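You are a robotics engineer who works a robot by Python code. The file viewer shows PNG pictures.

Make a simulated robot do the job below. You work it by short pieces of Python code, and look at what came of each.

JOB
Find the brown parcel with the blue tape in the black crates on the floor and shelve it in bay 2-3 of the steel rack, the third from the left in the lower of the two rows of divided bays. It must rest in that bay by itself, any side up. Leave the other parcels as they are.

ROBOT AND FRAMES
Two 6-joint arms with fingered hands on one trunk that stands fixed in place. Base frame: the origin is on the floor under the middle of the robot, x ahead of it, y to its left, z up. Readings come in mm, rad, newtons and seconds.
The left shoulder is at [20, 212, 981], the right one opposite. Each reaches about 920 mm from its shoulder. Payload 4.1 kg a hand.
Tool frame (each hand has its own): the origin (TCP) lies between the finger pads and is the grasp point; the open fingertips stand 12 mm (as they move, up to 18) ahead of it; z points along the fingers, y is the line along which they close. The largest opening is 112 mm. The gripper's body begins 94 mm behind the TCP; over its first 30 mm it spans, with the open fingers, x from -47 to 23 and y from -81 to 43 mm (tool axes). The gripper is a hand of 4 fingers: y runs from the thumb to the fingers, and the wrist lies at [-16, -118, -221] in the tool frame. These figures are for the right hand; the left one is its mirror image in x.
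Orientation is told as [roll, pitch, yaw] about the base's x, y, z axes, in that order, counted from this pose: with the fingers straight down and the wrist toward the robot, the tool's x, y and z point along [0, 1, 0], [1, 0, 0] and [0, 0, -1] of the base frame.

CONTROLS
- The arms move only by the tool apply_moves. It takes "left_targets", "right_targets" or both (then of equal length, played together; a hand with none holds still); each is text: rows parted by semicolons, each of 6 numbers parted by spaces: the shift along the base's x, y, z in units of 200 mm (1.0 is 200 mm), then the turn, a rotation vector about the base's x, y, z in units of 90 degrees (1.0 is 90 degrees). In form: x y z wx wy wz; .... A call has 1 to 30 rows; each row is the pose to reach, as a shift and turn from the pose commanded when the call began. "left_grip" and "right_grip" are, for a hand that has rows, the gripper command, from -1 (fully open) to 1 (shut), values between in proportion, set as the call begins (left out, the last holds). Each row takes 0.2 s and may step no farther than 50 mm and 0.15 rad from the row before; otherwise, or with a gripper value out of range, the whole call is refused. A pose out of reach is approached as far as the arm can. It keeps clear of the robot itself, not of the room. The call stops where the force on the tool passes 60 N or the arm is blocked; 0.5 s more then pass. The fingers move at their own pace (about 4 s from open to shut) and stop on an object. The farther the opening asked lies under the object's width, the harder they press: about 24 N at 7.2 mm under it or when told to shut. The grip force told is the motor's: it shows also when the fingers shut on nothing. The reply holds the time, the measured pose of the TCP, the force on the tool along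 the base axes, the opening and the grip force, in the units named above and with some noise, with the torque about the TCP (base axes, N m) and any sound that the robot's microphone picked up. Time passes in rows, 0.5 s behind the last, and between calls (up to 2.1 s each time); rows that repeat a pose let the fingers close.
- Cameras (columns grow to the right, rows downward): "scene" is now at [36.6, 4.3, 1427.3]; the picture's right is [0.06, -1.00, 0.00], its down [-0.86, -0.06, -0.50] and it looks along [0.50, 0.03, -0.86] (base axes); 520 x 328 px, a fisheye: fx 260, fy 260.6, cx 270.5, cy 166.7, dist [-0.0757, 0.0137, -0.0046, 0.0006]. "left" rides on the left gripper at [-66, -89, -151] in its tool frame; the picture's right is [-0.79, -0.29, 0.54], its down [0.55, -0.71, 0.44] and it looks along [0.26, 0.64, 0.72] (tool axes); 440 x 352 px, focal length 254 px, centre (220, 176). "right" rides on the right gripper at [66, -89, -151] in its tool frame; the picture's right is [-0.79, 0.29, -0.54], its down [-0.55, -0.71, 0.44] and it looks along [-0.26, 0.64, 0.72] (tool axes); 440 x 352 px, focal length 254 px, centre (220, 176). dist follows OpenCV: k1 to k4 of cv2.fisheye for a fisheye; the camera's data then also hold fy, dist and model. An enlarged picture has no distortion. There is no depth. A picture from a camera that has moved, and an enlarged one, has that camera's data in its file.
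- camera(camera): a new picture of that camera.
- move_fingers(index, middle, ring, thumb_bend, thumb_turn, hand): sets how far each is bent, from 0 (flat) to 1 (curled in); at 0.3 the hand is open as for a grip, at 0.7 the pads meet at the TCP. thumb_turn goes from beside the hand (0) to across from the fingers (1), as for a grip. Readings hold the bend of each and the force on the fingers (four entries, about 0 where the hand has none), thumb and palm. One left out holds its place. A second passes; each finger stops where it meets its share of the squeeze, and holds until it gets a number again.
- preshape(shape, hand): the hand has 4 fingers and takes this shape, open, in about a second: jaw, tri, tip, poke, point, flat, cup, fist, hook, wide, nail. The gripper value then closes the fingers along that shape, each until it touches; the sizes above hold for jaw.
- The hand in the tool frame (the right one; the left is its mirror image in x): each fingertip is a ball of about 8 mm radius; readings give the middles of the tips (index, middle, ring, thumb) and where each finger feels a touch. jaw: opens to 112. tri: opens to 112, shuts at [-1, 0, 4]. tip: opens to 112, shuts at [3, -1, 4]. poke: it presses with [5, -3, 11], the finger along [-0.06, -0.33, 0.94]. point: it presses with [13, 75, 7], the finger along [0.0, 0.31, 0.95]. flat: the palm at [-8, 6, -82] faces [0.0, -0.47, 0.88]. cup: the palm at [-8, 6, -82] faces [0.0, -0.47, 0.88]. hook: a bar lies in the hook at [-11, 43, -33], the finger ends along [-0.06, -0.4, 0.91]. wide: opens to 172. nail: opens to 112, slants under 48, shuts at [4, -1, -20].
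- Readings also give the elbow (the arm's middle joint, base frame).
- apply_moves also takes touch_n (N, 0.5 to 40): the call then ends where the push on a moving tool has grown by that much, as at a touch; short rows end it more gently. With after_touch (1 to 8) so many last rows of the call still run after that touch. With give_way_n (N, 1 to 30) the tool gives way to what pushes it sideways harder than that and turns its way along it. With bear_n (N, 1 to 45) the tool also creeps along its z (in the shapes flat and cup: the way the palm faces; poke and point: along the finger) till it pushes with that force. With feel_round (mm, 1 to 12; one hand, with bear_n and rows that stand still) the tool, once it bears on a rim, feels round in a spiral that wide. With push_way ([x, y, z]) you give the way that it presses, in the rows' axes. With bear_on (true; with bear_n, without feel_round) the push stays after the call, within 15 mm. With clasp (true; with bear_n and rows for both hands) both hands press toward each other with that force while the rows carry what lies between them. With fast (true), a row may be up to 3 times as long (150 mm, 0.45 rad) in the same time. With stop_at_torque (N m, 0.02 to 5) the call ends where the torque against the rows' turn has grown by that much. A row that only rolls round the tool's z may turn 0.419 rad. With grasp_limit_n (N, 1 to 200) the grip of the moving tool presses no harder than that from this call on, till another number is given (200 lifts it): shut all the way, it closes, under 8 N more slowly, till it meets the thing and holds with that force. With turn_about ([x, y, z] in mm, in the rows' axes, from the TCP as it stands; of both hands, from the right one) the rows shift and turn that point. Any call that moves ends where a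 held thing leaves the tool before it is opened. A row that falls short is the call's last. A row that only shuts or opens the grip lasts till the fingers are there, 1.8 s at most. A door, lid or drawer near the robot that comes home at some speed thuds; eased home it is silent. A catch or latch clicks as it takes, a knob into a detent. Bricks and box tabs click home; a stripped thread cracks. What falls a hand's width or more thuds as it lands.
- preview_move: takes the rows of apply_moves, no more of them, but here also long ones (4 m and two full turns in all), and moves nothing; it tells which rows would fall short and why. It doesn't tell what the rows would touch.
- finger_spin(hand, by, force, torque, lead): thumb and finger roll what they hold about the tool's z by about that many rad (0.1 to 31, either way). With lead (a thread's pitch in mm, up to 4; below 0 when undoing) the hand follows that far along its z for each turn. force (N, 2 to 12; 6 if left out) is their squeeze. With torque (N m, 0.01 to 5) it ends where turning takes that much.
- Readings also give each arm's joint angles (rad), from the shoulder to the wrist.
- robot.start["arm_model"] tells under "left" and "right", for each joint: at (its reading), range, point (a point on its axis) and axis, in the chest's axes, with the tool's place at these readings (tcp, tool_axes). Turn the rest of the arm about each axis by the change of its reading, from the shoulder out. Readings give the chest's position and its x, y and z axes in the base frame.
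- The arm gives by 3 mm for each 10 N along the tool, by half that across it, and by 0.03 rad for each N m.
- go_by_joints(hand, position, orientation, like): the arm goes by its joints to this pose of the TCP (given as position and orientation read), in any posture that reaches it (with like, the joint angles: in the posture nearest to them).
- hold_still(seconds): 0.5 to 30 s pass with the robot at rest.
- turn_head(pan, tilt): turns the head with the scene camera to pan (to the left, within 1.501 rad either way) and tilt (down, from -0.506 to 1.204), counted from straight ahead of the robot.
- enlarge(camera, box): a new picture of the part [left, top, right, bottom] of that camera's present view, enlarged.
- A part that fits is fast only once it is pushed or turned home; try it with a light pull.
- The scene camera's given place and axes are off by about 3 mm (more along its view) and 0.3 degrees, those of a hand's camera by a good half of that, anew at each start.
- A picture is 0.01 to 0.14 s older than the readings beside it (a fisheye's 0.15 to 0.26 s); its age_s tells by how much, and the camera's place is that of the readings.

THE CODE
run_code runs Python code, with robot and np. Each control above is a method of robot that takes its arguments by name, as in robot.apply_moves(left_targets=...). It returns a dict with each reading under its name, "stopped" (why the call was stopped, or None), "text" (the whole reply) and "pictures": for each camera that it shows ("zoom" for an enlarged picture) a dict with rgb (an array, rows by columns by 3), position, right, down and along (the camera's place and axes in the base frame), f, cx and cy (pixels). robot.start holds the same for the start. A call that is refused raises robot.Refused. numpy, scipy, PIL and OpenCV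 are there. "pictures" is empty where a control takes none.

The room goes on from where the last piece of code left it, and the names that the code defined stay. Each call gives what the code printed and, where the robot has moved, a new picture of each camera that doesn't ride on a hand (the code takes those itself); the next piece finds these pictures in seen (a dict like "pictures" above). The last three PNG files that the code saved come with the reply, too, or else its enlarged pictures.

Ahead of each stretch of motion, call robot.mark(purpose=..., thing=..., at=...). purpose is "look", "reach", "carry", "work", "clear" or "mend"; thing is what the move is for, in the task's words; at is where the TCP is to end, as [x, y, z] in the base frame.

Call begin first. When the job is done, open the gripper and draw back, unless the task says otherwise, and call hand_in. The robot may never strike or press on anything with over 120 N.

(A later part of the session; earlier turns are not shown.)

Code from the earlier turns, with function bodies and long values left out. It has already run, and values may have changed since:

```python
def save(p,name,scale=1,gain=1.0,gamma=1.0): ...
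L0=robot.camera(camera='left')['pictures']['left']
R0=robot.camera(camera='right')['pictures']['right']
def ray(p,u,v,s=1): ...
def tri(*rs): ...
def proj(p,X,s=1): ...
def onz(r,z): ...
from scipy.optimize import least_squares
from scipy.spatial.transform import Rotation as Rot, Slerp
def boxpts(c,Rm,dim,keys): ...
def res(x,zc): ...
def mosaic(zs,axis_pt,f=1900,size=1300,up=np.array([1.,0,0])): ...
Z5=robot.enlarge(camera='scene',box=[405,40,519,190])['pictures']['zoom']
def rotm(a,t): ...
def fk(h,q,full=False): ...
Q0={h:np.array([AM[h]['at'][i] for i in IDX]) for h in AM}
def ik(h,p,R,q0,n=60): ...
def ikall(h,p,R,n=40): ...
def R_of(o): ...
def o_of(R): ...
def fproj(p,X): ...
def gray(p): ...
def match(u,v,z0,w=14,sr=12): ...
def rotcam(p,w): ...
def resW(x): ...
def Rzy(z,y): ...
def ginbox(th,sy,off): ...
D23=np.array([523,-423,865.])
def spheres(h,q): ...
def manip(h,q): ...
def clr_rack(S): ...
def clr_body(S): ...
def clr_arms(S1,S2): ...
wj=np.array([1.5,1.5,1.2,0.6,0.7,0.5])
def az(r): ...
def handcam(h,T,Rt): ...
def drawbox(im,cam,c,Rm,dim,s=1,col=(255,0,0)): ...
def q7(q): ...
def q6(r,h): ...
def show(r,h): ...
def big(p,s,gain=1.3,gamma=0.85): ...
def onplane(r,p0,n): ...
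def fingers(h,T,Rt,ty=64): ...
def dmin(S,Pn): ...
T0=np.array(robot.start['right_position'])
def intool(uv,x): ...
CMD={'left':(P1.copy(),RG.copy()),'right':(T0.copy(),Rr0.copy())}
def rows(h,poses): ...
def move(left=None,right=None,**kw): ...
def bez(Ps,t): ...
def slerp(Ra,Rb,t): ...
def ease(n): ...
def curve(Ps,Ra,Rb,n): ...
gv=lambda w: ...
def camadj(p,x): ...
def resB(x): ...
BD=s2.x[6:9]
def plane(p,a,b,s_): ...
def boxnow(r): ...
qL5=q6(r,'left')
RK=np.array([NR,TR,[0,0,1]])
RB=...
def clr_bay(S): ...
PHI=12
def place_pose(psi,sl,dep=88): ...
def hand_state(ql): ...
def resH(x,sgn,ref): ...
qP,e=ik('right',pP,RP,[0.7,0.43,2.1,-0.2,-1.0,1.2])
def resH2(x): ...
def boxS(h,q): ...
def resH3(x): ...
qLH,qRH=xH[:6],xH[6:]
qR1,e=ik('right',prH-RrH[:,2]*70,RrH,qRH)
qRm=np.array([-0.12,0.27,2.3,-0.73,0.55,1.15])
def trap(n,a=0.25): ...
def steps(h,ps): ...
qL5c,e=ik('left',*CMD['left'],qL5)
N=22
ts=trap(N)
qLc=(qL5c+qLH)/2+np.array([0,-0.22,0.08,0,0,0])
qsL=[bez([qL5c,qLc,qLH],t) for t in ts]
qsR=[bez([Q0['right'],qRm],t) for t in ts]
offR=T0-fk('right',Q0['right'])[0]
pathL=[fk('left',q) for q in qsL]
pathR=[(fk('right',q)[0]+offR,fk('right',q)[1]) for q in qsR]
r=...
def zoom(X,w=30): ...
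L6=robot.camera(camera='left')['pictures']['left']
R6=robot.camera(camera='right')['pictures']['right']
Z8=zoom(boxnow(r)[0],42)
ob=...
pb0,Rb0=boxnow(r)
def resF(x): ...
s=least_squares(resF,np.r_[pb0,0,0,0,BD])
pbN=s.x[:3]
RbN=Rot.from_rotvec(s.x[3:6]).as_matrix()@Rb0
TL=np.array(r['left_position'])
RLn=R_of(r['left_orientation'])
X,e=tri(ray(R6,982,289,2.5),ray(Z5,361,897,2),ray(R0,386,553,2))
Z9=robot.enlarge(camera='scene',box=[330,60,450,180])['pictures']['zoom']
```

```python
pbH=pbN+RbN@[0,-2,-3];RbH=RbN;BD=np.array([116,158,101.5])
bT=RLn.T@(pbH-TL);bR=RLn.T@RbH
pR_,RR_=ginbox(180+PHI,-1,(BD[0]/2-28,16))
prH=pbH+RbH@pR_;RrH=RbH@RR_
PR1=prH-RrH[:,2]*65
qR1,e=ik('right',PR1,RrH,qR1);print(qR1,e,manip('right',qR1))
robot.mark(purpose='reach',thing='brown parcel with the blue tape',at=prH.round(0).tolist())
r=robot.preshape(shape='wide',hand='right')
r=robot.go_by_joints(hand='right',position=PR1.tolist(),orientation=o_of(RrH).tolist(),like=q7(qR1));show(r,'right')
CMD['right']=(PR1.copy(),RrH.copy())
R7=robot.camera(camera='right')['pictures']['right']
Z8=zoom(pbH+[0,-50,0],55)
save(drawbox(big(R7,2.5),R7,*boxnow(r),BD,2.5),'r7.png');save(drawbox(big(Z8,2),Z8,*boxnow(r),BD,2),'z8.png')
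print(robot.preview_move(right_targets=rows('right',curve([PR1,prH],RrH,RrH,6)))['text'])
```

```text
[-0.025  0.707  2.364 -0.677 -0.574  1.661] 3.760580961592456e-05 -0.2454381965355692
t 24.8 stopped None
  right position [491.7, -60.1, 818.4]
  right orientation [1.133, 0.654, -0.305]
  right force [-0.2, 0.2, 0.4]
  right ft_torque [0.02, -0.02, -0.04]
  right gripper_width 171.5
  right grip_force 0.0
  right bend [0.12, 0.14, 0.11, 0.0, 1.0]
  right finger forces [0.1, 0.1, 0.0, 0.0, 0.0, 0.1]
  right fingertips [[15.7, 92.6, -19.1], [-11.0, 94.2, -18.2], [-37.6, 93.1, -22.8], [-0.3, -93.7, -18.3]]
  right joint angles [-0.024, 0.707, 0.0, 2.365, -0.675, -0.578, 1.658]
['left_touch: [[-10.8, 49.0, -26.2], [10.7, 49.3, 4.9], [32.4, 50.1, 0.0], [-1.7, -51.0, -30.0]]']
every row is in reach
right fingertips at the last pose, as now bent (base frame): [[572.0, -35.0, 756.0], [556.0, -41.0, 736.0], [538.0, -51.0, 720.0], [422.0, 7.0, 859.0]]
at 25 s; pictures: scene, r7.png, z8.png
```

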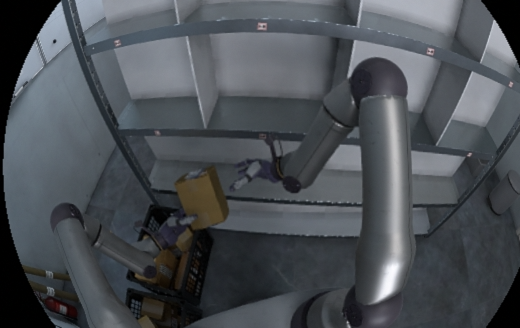

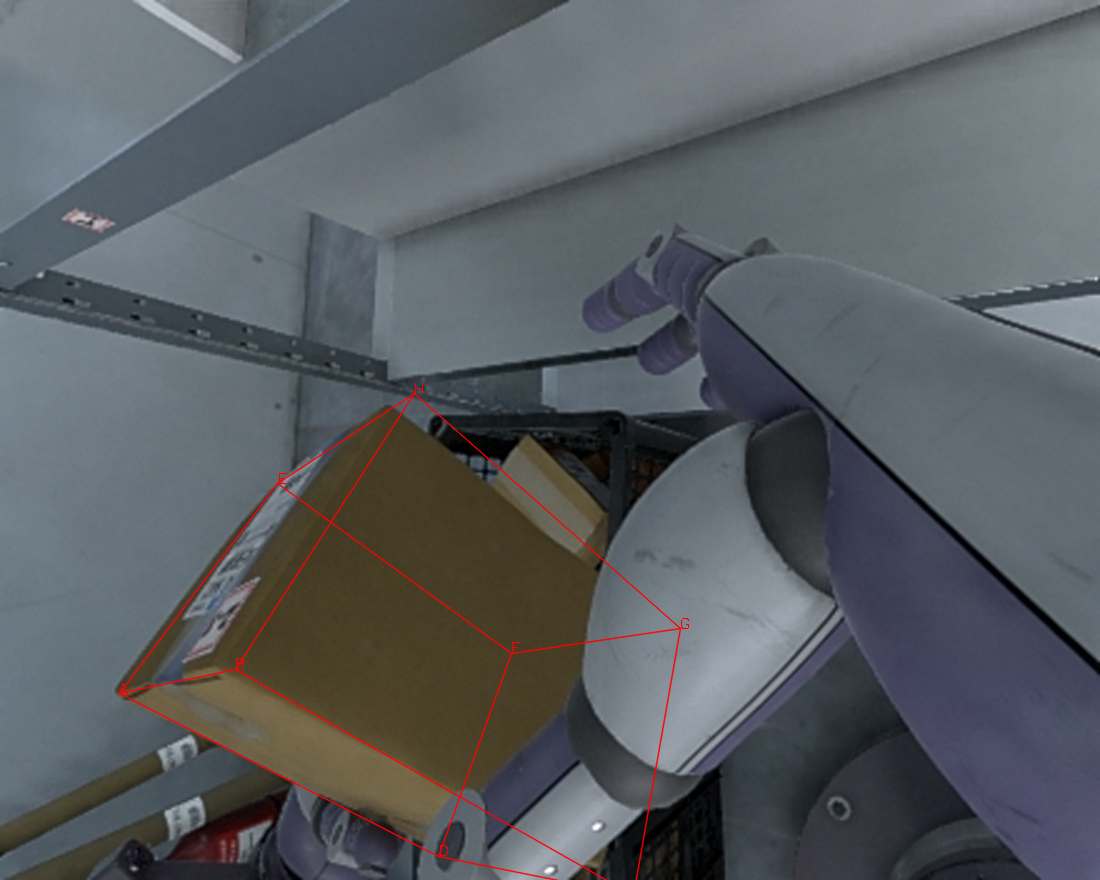

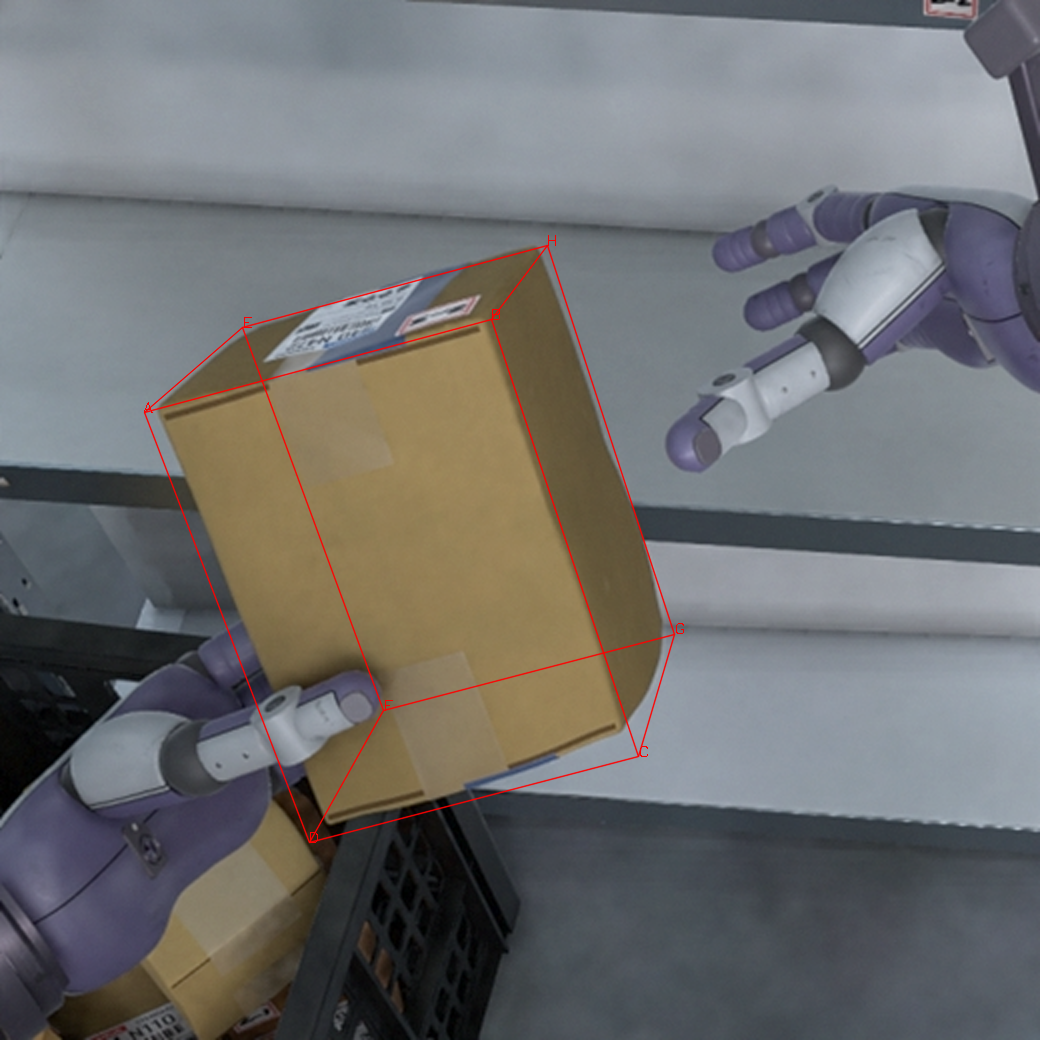

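```python
for k,a,b in(('H',(387,405),(538,247)),('B',(226,669),(487,323)),('A',(116,691),(158,412)),('tape',(266,738),(394,463)),('lab',(260,577),(479,296))):
    X,e=tri(ray(R7,*a,2.5),ray(Z8,*b,2));print(k,(RbH.T@(X-pbH)).round(1),(RrH.T@(X-prH)).round(1),e)
for uv in((450,462),(500,503),(560,545),(595,570)):
    X=onplane(ray(R7,*uv,2.5),pbH+RbH[:,0]*55,RbH[:,0]);print((RbH.T@(X-pbH)).round(1))
Z9=robot.enlarge(camera='scene',box=[170,50,350,170])['pictures']['zoom'];save(big(Z9,2,1.1),'z9.png')
Z10=robot.enlarge(camera='scene',box=[395,80,475,160])['pictures']['zoom'];save(big(Z10,2,1.1),'z10.png')
print('d12',tri(ray(R7,238,60,2.5),ray(Z5,117,811,2),ray(L0,561,270,2),ray(R0,8,203,2)))
```

```text
H [ 57.   82.9 -39.8] [ 59.8  39.8 -40.3] [1.5, 1.5]
B [56.2 79.5 51.6] [ 56.7 -51.6 -38.8] [1.0, 1.0]
A [-53.9  79.4  51.3] [ 79.4 -51.3  68.8] [1.5, 1.5]
tape [13.  44.7 53.4] [ 31.6 -53.4  10.7] [2.6, 2.6]
lab [49.6 83.8 26.7] [ 62.3 -26.7 -33.3] [1.1, 1.1]
[ 55.   54.1 -40.4]
[ 55.   28.9 -41. ]
[ 55.   -3.5 -44.5]
[ 55.  -24.5 -46.6]
d12 (array([699.109, -32.757, 860.057]), [1.2, 5.8, 5.6, 2.0])
at 25 s; pictures: z9.png, z10.png
```

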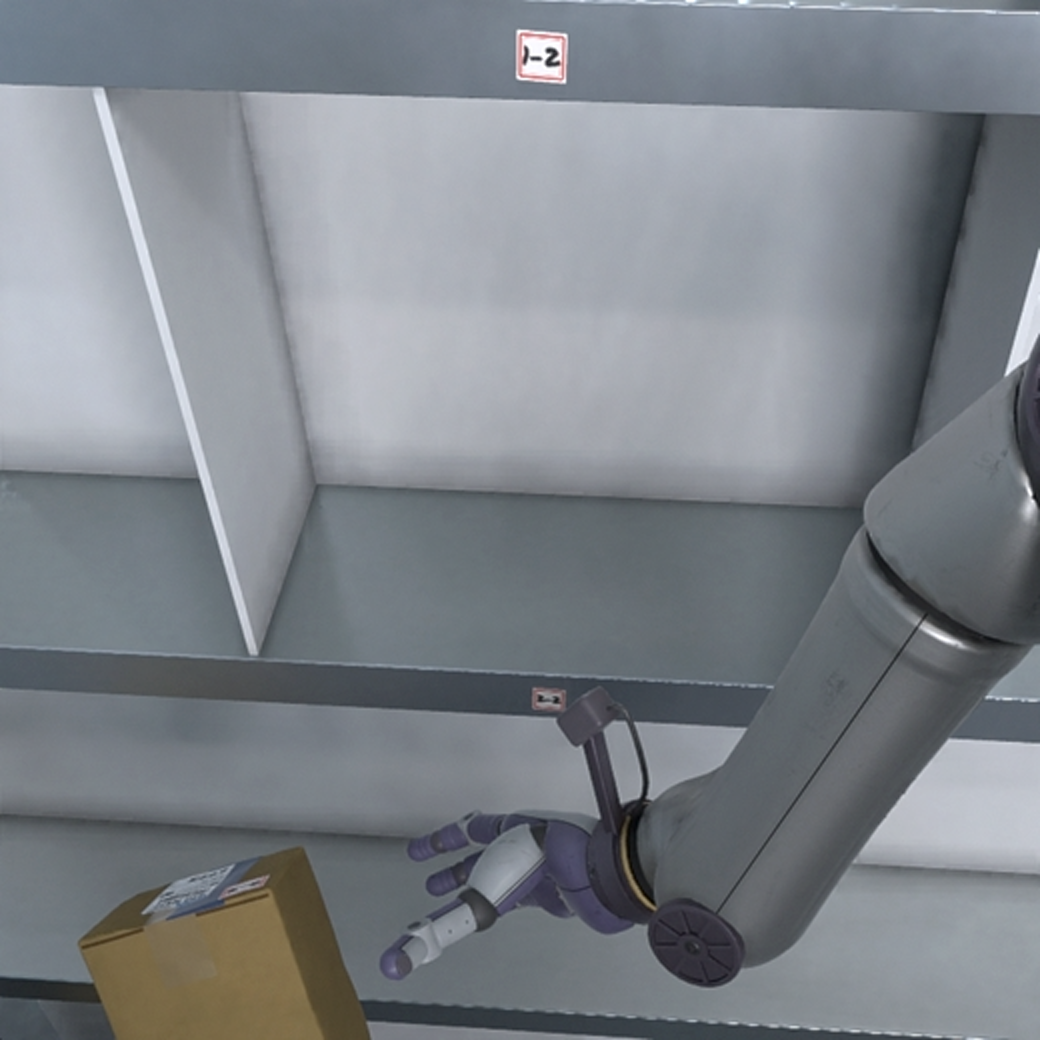

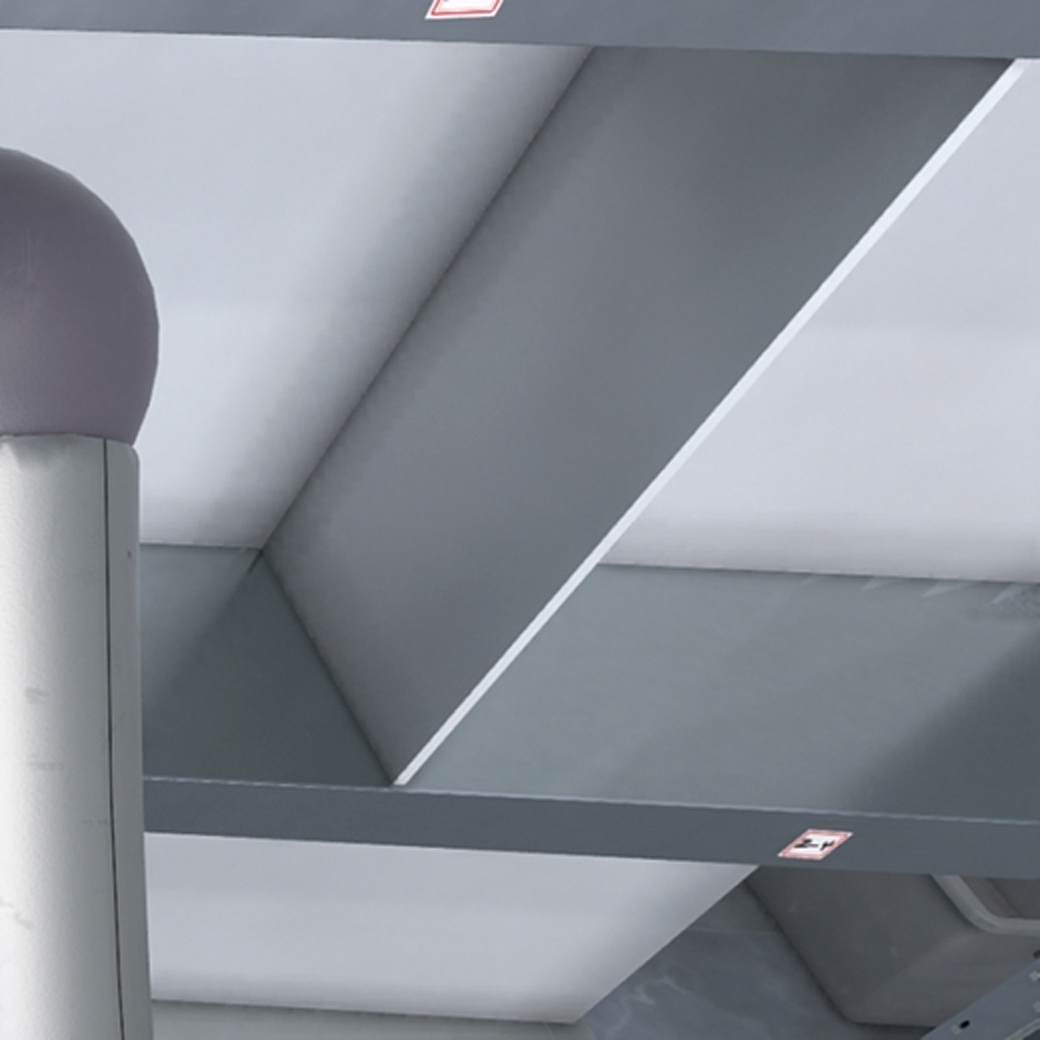

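```python
prH2=prH+RrH@[0,-2.5,0]
robot.mark(purpose='reach',thing='brown parcel with the blue tape',at=prH2.round(0).tolist())
path=[(bez([PR1,prH2],t),RrH) for t in trap(8)]
r=move(right=path,right_grip=gv(122),touch_n=8);show(r,'right')
if not r['stopped']:
    r=move(right=[CMD['right']]*5,right_grip=1);show(r,'right');show(r,'left')
R8=robot.camera(camera='right')['pictures']['right']
Z8=zoom(pbH+[0,-20,0],50)
save(drawbox(big(R8,2.5),R8,*boxnow(r),BD,2.5),'r8.png');save(drawbox(big(Z8,2),Z8,*boxnow(r),BD,2),'z8.png')
```

```text
t 28.0 stopped None
  right position [490.0, 2.0, 797.8]
  right orientation [1.132, 0.657, -0.305]
  right force [1.1, 0.1, -0.7]
  right ft_torque [-0.02, 0.04, -0.01]
  right gripper_width 122.5
  right grip_force 0.1
  right bend [0.28, 0.28, 0.27, 0.38, 0.97]
  right finger forces [0.5, 0.0, 0.0, 0.0, 0.0, 0.0]
  right fingertips [[12.2, 68.4, 1.1], [-11.9, 69.2, 2.4], [-35.4, 68.6, -3.4], [-0.6, -69.5, -0.5]]
  right joint angles [-0.188, 0.826, 0.0, 2.32, -0.449, -0.637, 1.58]
['left_touch: [[-11.3, 49.1, -26.1], [11.1, 48.5, 4.4], [33.5, 49.8, -0.2], [-1.3, -50.7, -30.4]]', 'right_touch: [[13.4, 51.6, -26.3], -, -, -]', "right joints allow a turn about the tool's z of: [0.349, -5.411]"]
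t 30.3 stopped None
  right position [489.9, 1.5, 798.2]
  right orientation [1.132, 0.655, -0.305]
  right force [-0.7, -1.6, 1.4]
  right ft_torque [-0.04, -0.02, -0.08]
  right gripper_width 106.4
  right grip_force 24.4
  right bend [0.3, 0.34, 0.33, 0.34, 0.97]
  right finger forces [17.0, 7.6, 2.9, 0.0, 28.5, 0.0]
  right fingertips [[12.0, 64.9, 2.8], [-11.3, 59.0, 4.1], [-33.9, 59.4, 1.6], [0.4, -57.7, 4.0]]
  right joint angles [-0.188, 0.824, 0.0, 2.321, -0.447, -0.637, 1.58]
['left_touch: [[-11.1, 48.8, -26.2], [11.4, 48.9, 4.9], [34.2, 49.8, 0.5], [-1.7, -50.9, -29.2]]', 'right_touch: [[12.4, 53.0, -24.8], [-11.3, 53.2, 3.3], [-33.0, 53.4, -1.2], [1.8, -47.7, -21.3]]', "right joints allow a turn about the tool's z of: [0.349, -5.411]"]
t 30.3 stopped None
  left position [473.4, 58.6, 747.0]
  left orientation [-2.031, 0.682, -0.292]
  left force [1.1, 0.8, -6.2]
  left ft_torque [0.13, 0.13, 0.09]
  left gripper_width 99.9
  left grip_force 23.9
  left bend [0.28, 0.37, 0.36, 0.36, 0.98]
  left finger forces [29.8, 7.5, 5.4, 0.0, 41.1, 0.0]
  left fingertips [[-12.3, 65.2, 3.0], [10.8, 54.1, 4.7], [32.8, 54.9, 1.5], [-0.1, -61.7, 1.2]]
  left joint angles [0.38, 1.23, 0.0, 2.171, -1.33, -1.206, 1.922]
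['left_touch: [[-11.1, 48.8, -26.2], [11.4, 48.9, 4.9], [34.2, 49.8, 0.5], [-1.7, -50.9, -29.2]]', 'right_touch: [[12.4, 53.0, -24.8], [-11.3, 53.2, 3.3], [-33.0, 53.4, -1.2], [1.8, -47.7, -21.3]]', "right joints allow a turn about the tool's z of: [0.349, -5.411]"]
at 30 s; pictures: scene, r8.png, z8.png
```

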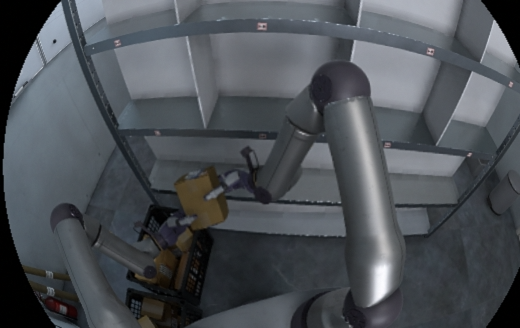

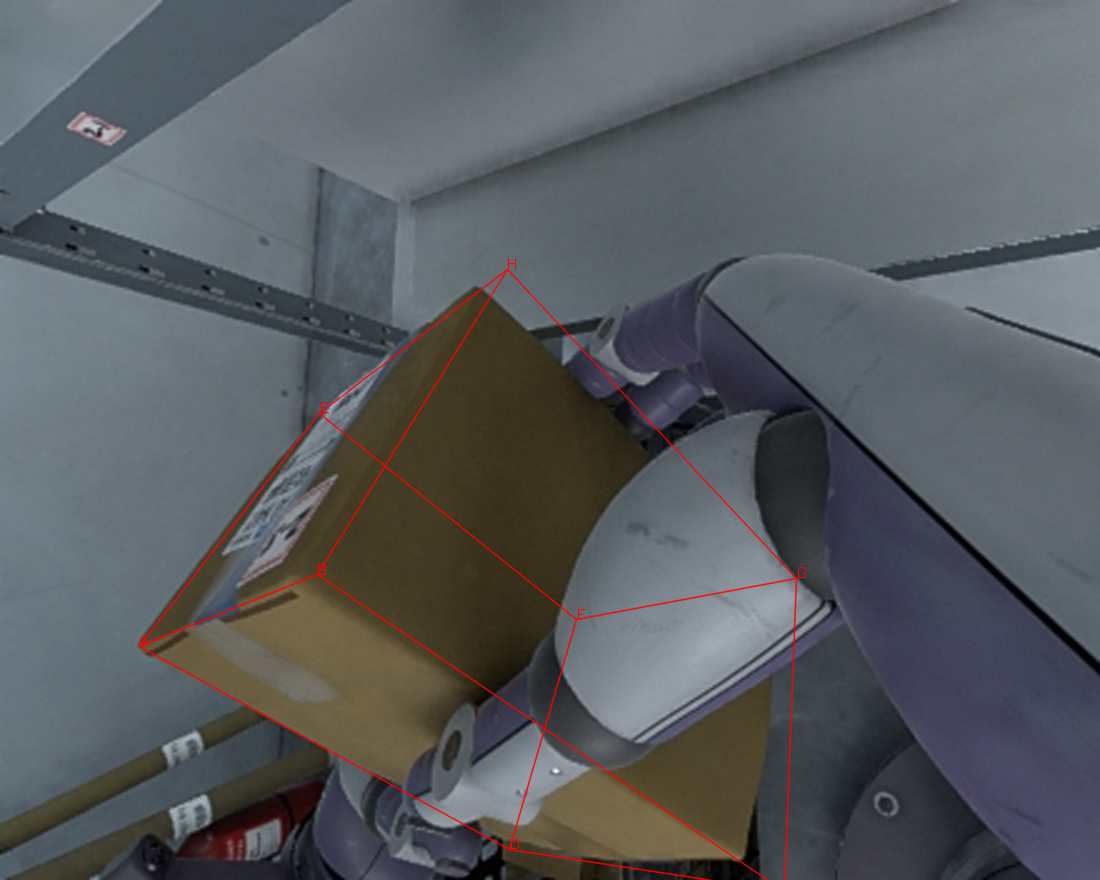

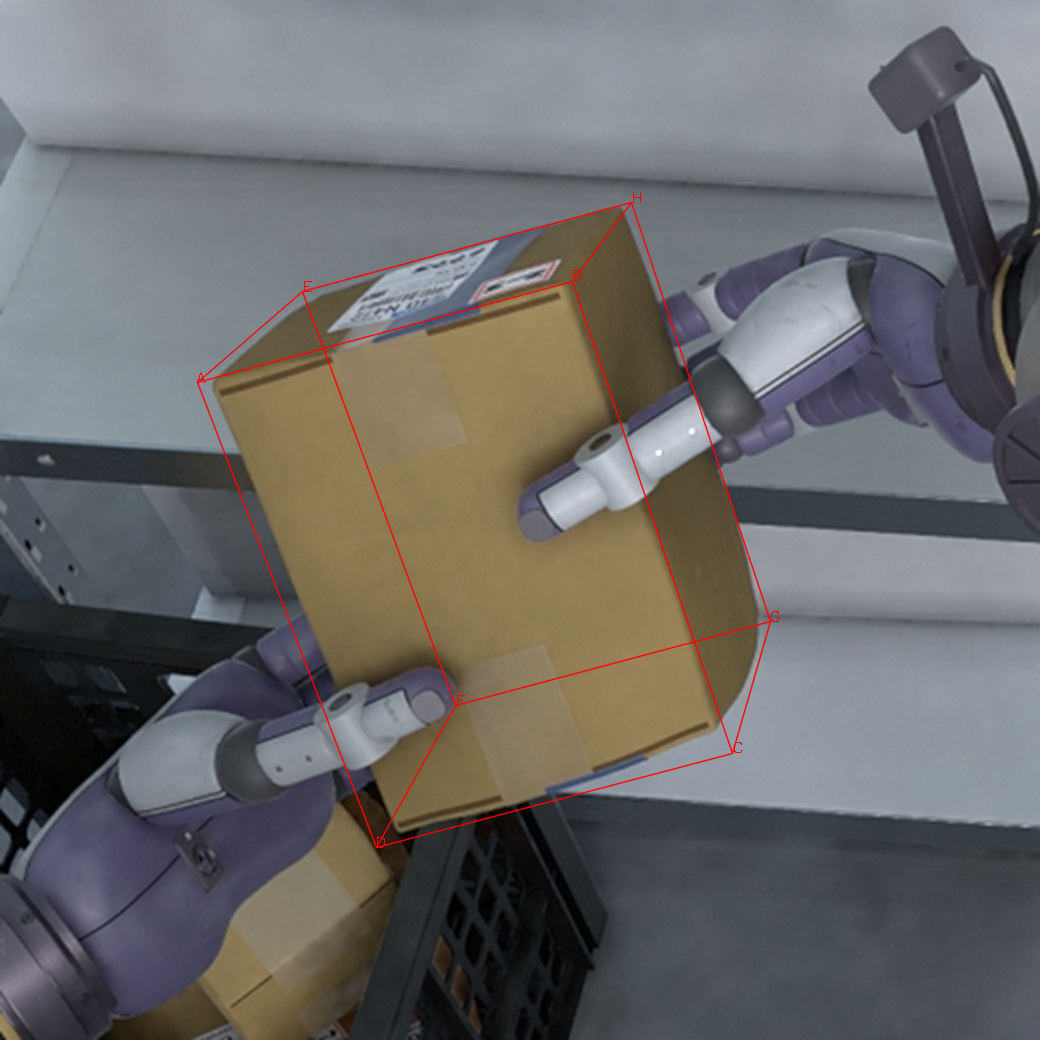

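```python
pbc,Rbc=boxnow(r);pbc=pbc-Rbc[:,0]*3;BD=np.array([111,157,101.5])
TRn=np.array(r['right_position']);RRn=R_of(r['right_orientation'])
for t in ([12.4,53.0,-24.8],[-11.3,53.2,3.3],[-33.0,53.4,-1.2],[1.8,-47.7,-21.3]):print('touch',(Rbc.T@(TRn+RRn@t-pbc)).round(1))
pR_=Rbc.T@(TRn-pbc);RR_=Rbc.T@RRn
def boxR(r):
    T=np.array(r['right_position']);R=R_of(r['right_orientation']);Rb=R@RR_.T;return T-Rb@pR_,Rb
pl,Rl=CMD['left'];PLb=pl-Rl[:,2]*120
path=[(pl,Rl)]*5+[(bez([pl,PLb],t),Rl) for t in trap(7,0.4)]
print(robot.preview_move(left_targets=rows('left',path))['text'])
robot.mark(purpose='clear',thing='brown parcel with the blue tape',at=PLb.round(0).tolist())
r=move(left=path,left_grip=gv(135));show(r,'left');show(r,'right')
R9=robot.camera(camera='right')['pictures']['right']
Z11=zoom(pbH+[0,-10,0],46);L9=robot.camera(camera='left')['pictures']['left']
save(drawbox(big(R9,2.5),R9,*boxR(r),BD,2.5),'r9.png');save(drawbox(big(Z11,2),Z11,*boxR(r),BD,2),'z8.png');save(drawbox(big(L9,2.5),L9,*boxR(r),BD,2.5),'l9.png')
```

```text
touch [ 57.   32.7 -48.4]
touch [ 34.3   3.8 -48.9]
touch [ 43.1 -16.6 -49.1]
touch [55.3 21.1 52.2]
every row is in reach
left fingertips at the last pose, as now bent (base frame): [[527.0, 155.0, 673.0], [503.0, 150.0, 665.0], [489.0, 148.0, 648.0], [424.0, 182.0, 744.0]]
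t 34.4 stopped None
  left position [470.5, 170.0, 704.7]
  left orientation [-2.035, 0.676, -0.302]
  left force [-0.1, 0.3, -0.2]
  left ft_torque [0.02, 0.01, -0.03]
  left gripper_width 135.8
  left grip_force 0.1
  left bend [0.25, 0.24, 0.24, 0.0, 1.0]
  left finger forces [0.0, 0.1, 0.0, 0.0, 0.0, 0.0]
  left fingertips [[-12.2, 75.1, -2.9], [11.0, 75.8, -2.2], [35.1, 74.9, -7.4], [-0.1, -76.2, -5.4]]
  left joint angles [0.688, 1.264, 0.0, 1.941, -1.719, -1.152, 2.129]
['right_touch: [[11.9, 52.7, -23.6], [-11.3, 53.5, 4.2], [-34.2, 53.1, -1.5], [1.9, -47.1, -21.6]]', "left joints allow a turn about the tool's z of: [1.396, -0.524]"]
t 34.4 stopped None
  right position [489.6, 2.5, 797.1]
  right orientation [1.127, 0.654, -0.307]
  right force [0.0, 0.1, 1.0]
  right ft_torque [-0.11, 0.01, 0.01]
  right gripper_width 106.2
  right grip_force 23.6
  right bend [0.31, 0.34, 0.34, 0.34, 0.98]
  right finger forces [16.2, 7.5, 5.7, 0.0, 27.1, 0.0]
  right fingertips [[12.2, 64.6, 1.1], [-11.3, 59.0, 4.1], [-34.4, 58.9, -0.5], [0.9, -57.6, 3.9]]
  right joint angles [-0.192, 0.827, 0.0, 2.32, -0.442, -0.635, 1.574]
['right_touch: [[11.9, 52.7, -23.6], [-11.3, 53.5, 4.2], [-34.2, 53.1, -1.5], [1.9, -47.1, -21.6]]', "left joints allow a turn about the tool's z of: [1.396, -0.524]"]
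at 34 s; pictures: scene, r9.png, z8.png, l9.png
```

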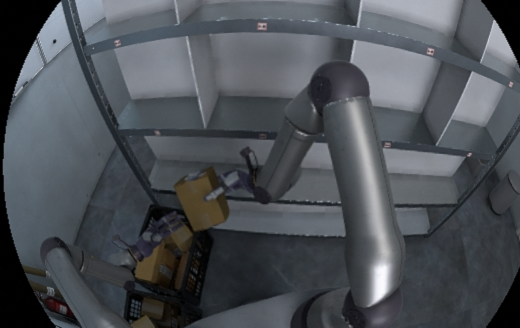

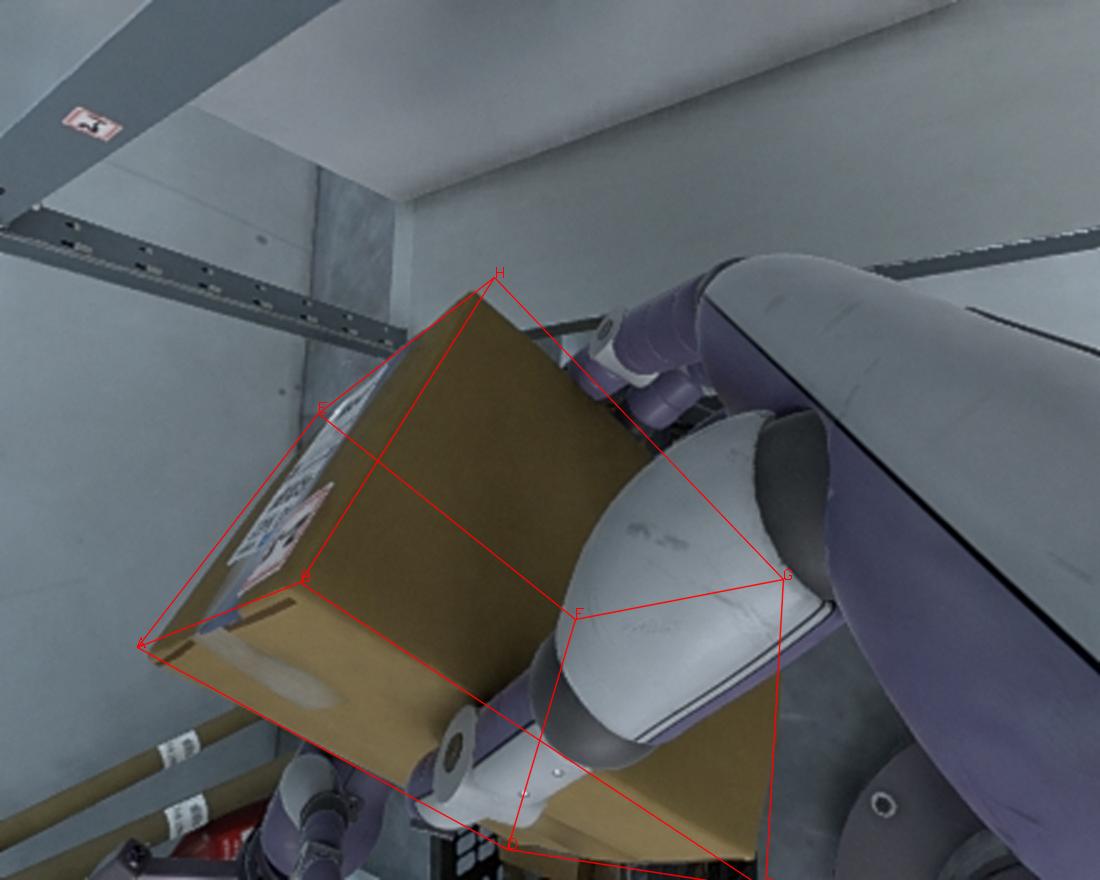

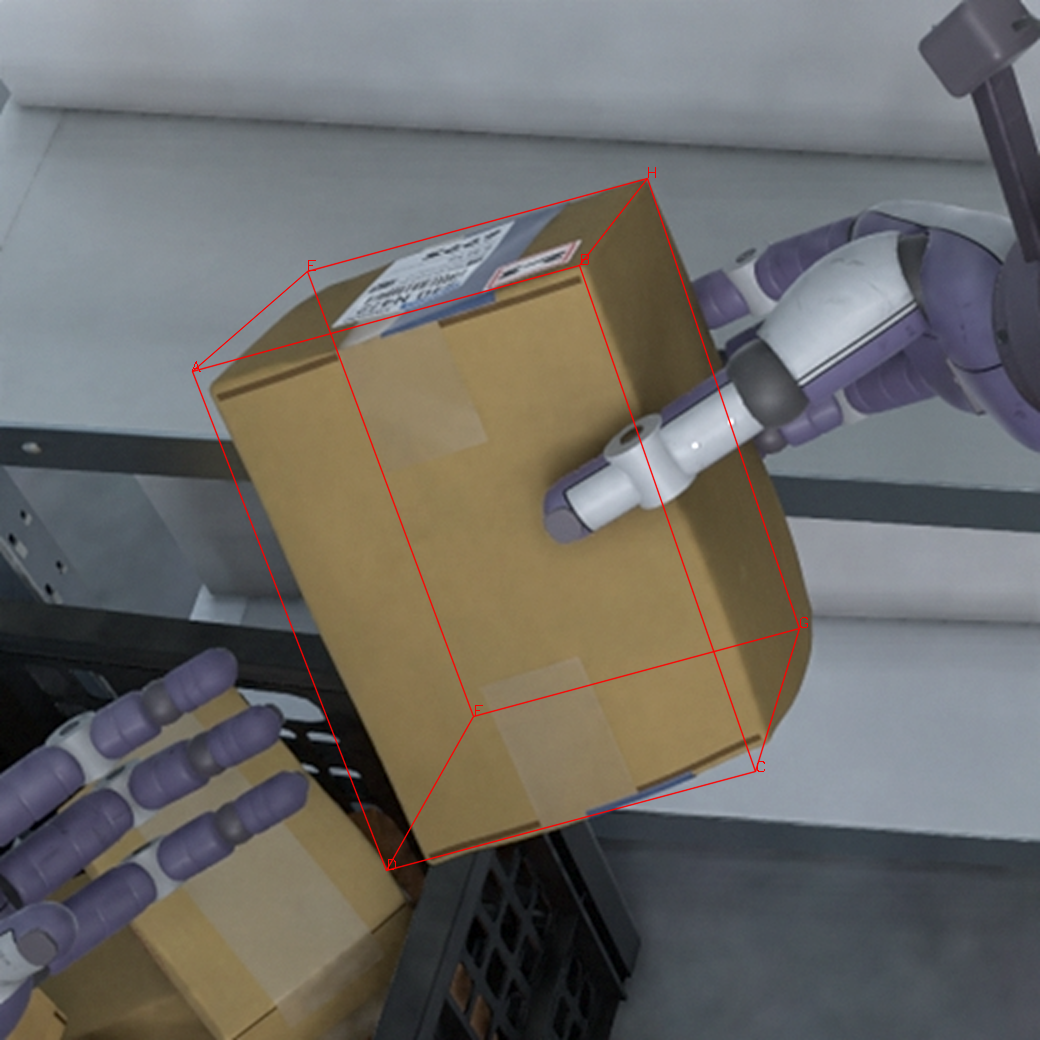

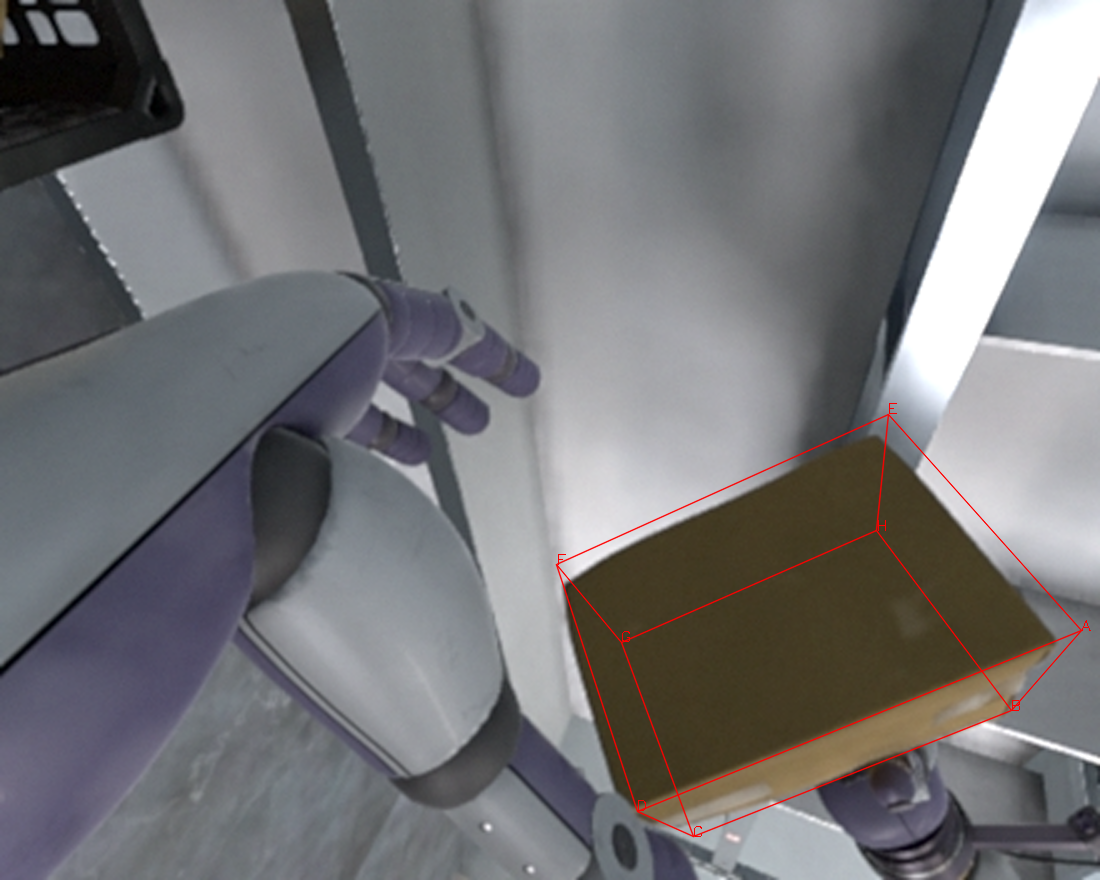

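```python
ob=[(Z11,2,dict(A=(209,388),B=(587,266),C=(768,742),D=(427,865),H=(647,179))),(R9,2.5,dict(H=(474,291),B=(304,583),A=(148,660),C=(752,858))),(L9,2.5,dict(E=(877,436),A=(1052,642),F=(565,586),D=(626,810),B=(1012,708)))]
pb0,Rb0=boxR(r);BDk=BD.copy();BD=np.array([108,153,95.])
s=least_squares(resF,np.r_[pb0,0,0,0,BD]);print(s.x,s.fun.round(1));print(Rb0.T@(s.x[:3]-pb0),np.degrees(Rb0.T@s.x[3:6]))
BD=np.array([112,156,101.5])
wb=Rb0.T@s.x[3:6];wb[:2]*=0.5
pbc=s.x[:3];Rbc=Rot.from_rotvec(Rb0@wb).as_matrix()@Rb0
TRn=np.array(r['right_position']);RRn=R_of(r['right_orientation'])
pR_=Rbc.T@(TRn-pbc);RR_=Rbc.T@RRn;print(pR_,RR_)
D23=np.array([524,-422.5,860.])
for n,p,uv in(('b12',Z9,(317,486)),('f12',Z9,(253,657)),('back',Z9,(850,507)),('front',Z9,(760,686)),('b34',Z10,(262,549)),('f34',Z10,(400,786))):print(n,(RK@(onz(ray(p,*uv,2),860)-D23)).round(0))
```

```text
[486.651  31.78  777.393  -0.037  -0.003   0.04  106.075 151.811  94.54 ] [ 0.1  0.7 -4.1  1.2  0.5  1.8 -0.9 -1.7 -4.6  1.5  1.3  0.7 -0.2 -0.1
  4.6 -1.4  7.8  4.5  4.1 -1.9  2.5 -1.   0.5 -2.9  4.9 -1.6 -2.8 -0.5
 -1.  -0.6 -0.2]
[ 3.381 -0.462  1.421] [0.925 0.432 2.957]
[32.376 14.05   2.962] [[-0.153  0.008 -0.988]
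 [ 0.988 -0.003 -0.153]
 [-0.005 -1.    -0.008]]
b12 [ 184. -420.    0.]
f12 [   1. -425.    0.]
back [186. -30.   0.]
front [ -3. -98.   0.]
b34 [183. 414.   0.]
f34 [ -2. 415.   0.]
at 34 s; pictures: none, as the robot has not moved
```

```python
RB[2,0]=[184,200];RB[1,2]=[338,385];RB[6,1]=[410,420]
BS=np.array([[i*(BD[0]/2-8),j*(BD[1]/2-8),k*(BD[2]/2-8)] for i in(-1,-.5,0,.5,1) for j in(-1,-.5,0,.5,1) for k in(-1,-.5,0,.5,1) if max(abs(i),abs(j),abs(k))==1])
def boxS(h,q):
    T,Rt=fk(h,q);Rb=Rt@RR_.T;pb=T-Rb@pR_
    return np.c_[pb+BS@Rb.T,np.full(len(BS),13)]
pP,RP=place_pose(25,195,95);qP,e=ik('right',pP,RP,qP);print(pP,qP,e)
pHov=pP+[0,0,22];qHov,e=ik('right',pHov,RP,qP)
qA,e=ik('right',*CMD['right'],q6(r,'right'))
SLf=spheres('left',q6(r,'left'))
tt=np.linspace(0,1,31)[1:-1]
def traj(x,ts): 
    cp=[qA,*x.reshape(4,6),qHov];return [bez(cp,t) for t in ts]
def resT(x):
    cp=np.array([qA,*x.reshape(4,6),qHov]);o=list((np.diff(cp,axis=0)*wj).ravel()*2)+list((np.diff(cp,2,axis=0)*wj).ravel())
    for t,q in zip(tt,traj(x,tt)):
        S=spheres('right',q);B=boxS('right',q);m=min(45,15+(1-t)*150)
        o+=[max(0,50-clr_bay(S))*.05,max(0,m-clr_bay(B))*.05,max(0,60-clr_body(S))*.05,max(0,q[2]-2.45)*10,max(0,.2+manip('right',q))*10,max(0,40-clr_arms(B,SLf))*.05]
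    return np.array(o)
qm,e=ik('right',*(lambda p,R:(p+[0,0,30],R))(*place_pose(70,0,-130)),(qA+qHov)/2);print(qm,e)
x0=np.array([qA*.5+qm*.5,qm,qm,qm*.4+qHov*.6]).ravel()
s=least_squares(resT,x0,max_nfev=60);xT=s.x
N=24
qs=traj(xT,trap(N));pathC=[fk('right',q) for q in qs]
for q,(p,R) in zip(qs,pathC):
    print(p.round(0),(RK@(p-R@RR_.T@pR_-D23)).round(0),q.round(2),round(manip('right',q),2),round(clr_bay(spheres('right',q))),round(clr_bay(boxS('right',q))),round(clr_body(spheres('right',q))))
print(steps('right',pathC));print(robot.preview_move(right_targets=rows('right',pathC))['text'])
```

```text
[ 499.034 -636.879  953.05 ] [ 0.691  0.477  2.108 -0.049 -1.102  1.227] 4.635993045195993e-05
[ 0.985  0.174  2.566 -1.125 -1.297  1.347] 0.26225789823984275
[493.  -4. 801.] [-213. -395.  -79.] [-0.16  0.82  2.32 -0.49 -0.64  1.58] -0.29 113 115 170
[498. -23. 811.] [-201. -381.  -68.] [-0.1   0.79  2.34 -0.58 -0.67  1.58] -0.29 98 103 171
[503. -53. 826.] [-183. -356.  -52.] [ 0.    0.75  2.35 -0.72 -0.72  1.58] -0.28 80 88 169
[503. -93. 845.] [-166. -321.  -33.] [ 0.13  0.69  2.38 -0.89 -0.78  1.58] -0.28 63 75 165
[ 496. -138.  865.] [-153. -278.  -12.] [ 0.28  0.63  2.4  -1.06 -0.85  1.59] -0.29 50 74 164
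[ 483. -184.  885.] [-144. -231.    9.] [ 0.43  0.57  2.42 -1.21 -0.92  1.59] -0.3 49 75 168
[ 467. -227.  902.] [-140. -186.   27.] [ 0.56  0.51  2.44 -1.33 -0.98  1.59] -0.31 52 77 178
[ 449. -266.  918.] [-139. -144.   42.] [ 0.69  0.46  2.45 -1.43 -1.04  1.59] -0.33 54 81 189
[ 432. -301.  931.] [-137. -105.   56.] [ 0.8   0.41  2.46 -1.49 -1.1   1.59] -0.34 58 82 202
[ 418. -334.  944.] [-134.  -69.   69.] [ 0.9   0.37  2.46 -1.53 -1.15  1.59] -0.36 49 70 216
[ 406. -367.  955.] [-128.  -35.   81.] [ 0.98  0.33  2.46 -1.53 -1.19  1.58] -0.37 54 67 228
[ 398. -399.  966.] [-119.   -2.   91.] [ 1.05  0.3   2.45 -1.51 -1.23  1.57] -0.38 54 61 240
[ 394. -432.  976.] [-107.   30.  101.] [ 1.09  0.28  2.44 -1.46 -1.25  1.56] -0.38 71 43 250
[ 392. -465.  986.] [-91.  63. 111.] [ 1.12  0.26  2.43 -1.38 -1.27  1.54] -0.38 93 31 259
[ 393. -500.  995.] [-72.  96. 120.] [ 1.13  0.25  2.4  -1.28 -1.28  1.52] -0.38 99 40 267
[ 397. -535. 1003.] [-51. 129. 128.] [ 1.12  0.25  2.38 -1.15 -1.28  1.49] -0.38 106 47 274
[ 403. -569. 1009.] [-28. 159. 135.] [ 1.09  0.26  2.34 -1.01 -1.27  1.46] -0.38 114 50 279
[ 413. -600. 1013.] [ -4. 187. 139.] [ 1.04  0.28  2.3  -0.84 -1.24  1.42] -0.38 108 50 282
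[ 427. -625. 1012.] [ 22. 208. 139.] [ 0.98  0.3   2.26 -0.65 -1.21  1.38] -0.38 88 50 285
[ 444. -642. 1007.] [ 46. 218. 134.] [ 0.9   0.34  2.21 -0.46 -1.17  1.33] -0.38 80 45 286
[ 464. -647.  997.] [ 67. 217. 124.] [ 0.81  0.37  2.17 -0.29 -1.12  1.29] -0.38 84 36 287
[ 482. -645.  986.] [ 82. 209. 113.] [ 0.74  0.4   2.14 -0.15 -1.08  1.25] -0.38 81 24 288
[ 494. -639.  978.] [ 92. 199. 104.] [ 0.69  0.42  2.11 -0.06 -1.05  1.23] -0.38 71 17 284
[ 499. -637.  975.] [ 95. 195. 101.] [ 0.68  0.42  2.1  -0.03 -1.04  1.22] -0.37 67 14 282
(np.float64(51.57674077123643), np.float64(0.12266230089675617))
every row is in reach
right fingertips at the last pose, as now bent (base frame): [[503.0, -701.0, 986.0], [502.0, -696.0, 963.0], [494.0, -696.0, 941.0], [502.0, -579.0, 975.0]]
at 34 s; pictures: scene
```

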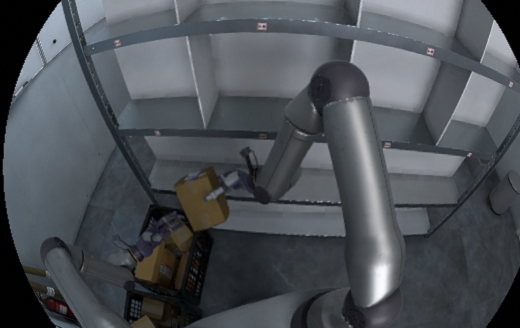

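```python
N=28
qs=traj(xT,trap(N,0.28));pathC=[fk('right',q) for q in qs];print(steps('right',pathC))
robot.mark(purpose='carry',thing='brown parcel with the blue tape',at=pP.round(0).tolist())
r=move(right=pathC);show(r,'right')
R10=robot.camera(camera='right')['pictures']['right']
Z12=zoom(boxR(r)[0],42)
print(RK@(boxR(r)[0]-D23),boxR(r)[1])
save(drawbox(big(R10,2.5),R10,*boxR(r),BD,2.5),'r10.png');save(drawbox(big(Z12,2),Z12,*boxR(r),BD,2),'z12.png')
```

```text
(np.float64(44.40800967248204), np.float64(0.1079950881774537))
t 40.5 stopped None
  right position [499.4, -635.8, 974.1]
  right orientation [1.414, 0.006, -1.56]
  right force [-0.3, -0.6, -3.4]
  right ft_torque [0.01, 0.17, -0.01]
  right gripper_width 107.0
  right grip_force 24.2
  right bend [0.31, 0.34, 0.34, 0.34, 0.98]
  right finger forces [12.3, 7.7, 5.2, 0.1, 25.9, 0.1]
  right fingertips [[11.5, 64.0, 1.9], [-11.1, 58.2, 4.4], [-33.6, 59.3, 0.8], [-0.9, -58.5, 4.0]]
  right joint angles [0.675, 0.421, 0.0, 2.107, -0.035, -1.04, 1.222]
['right_touch: [[12.3, 52.6, -23.2], [-10.8, 53.0, 5.4], [-34.6, 53.2, -15.6], [2.0, -47.6, -21.2]]', "right joints allow a turn about the tool's z of: [0.873, -4.887]"]
[ 94.81  193.787  99.929] [[-1.     0.004 -0.019]
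 [-0.019 -0.003  1.   ]
 [ 0.004  1.     0.003]]
at 40 s; pictures: scene, r10.png, z12.png
```

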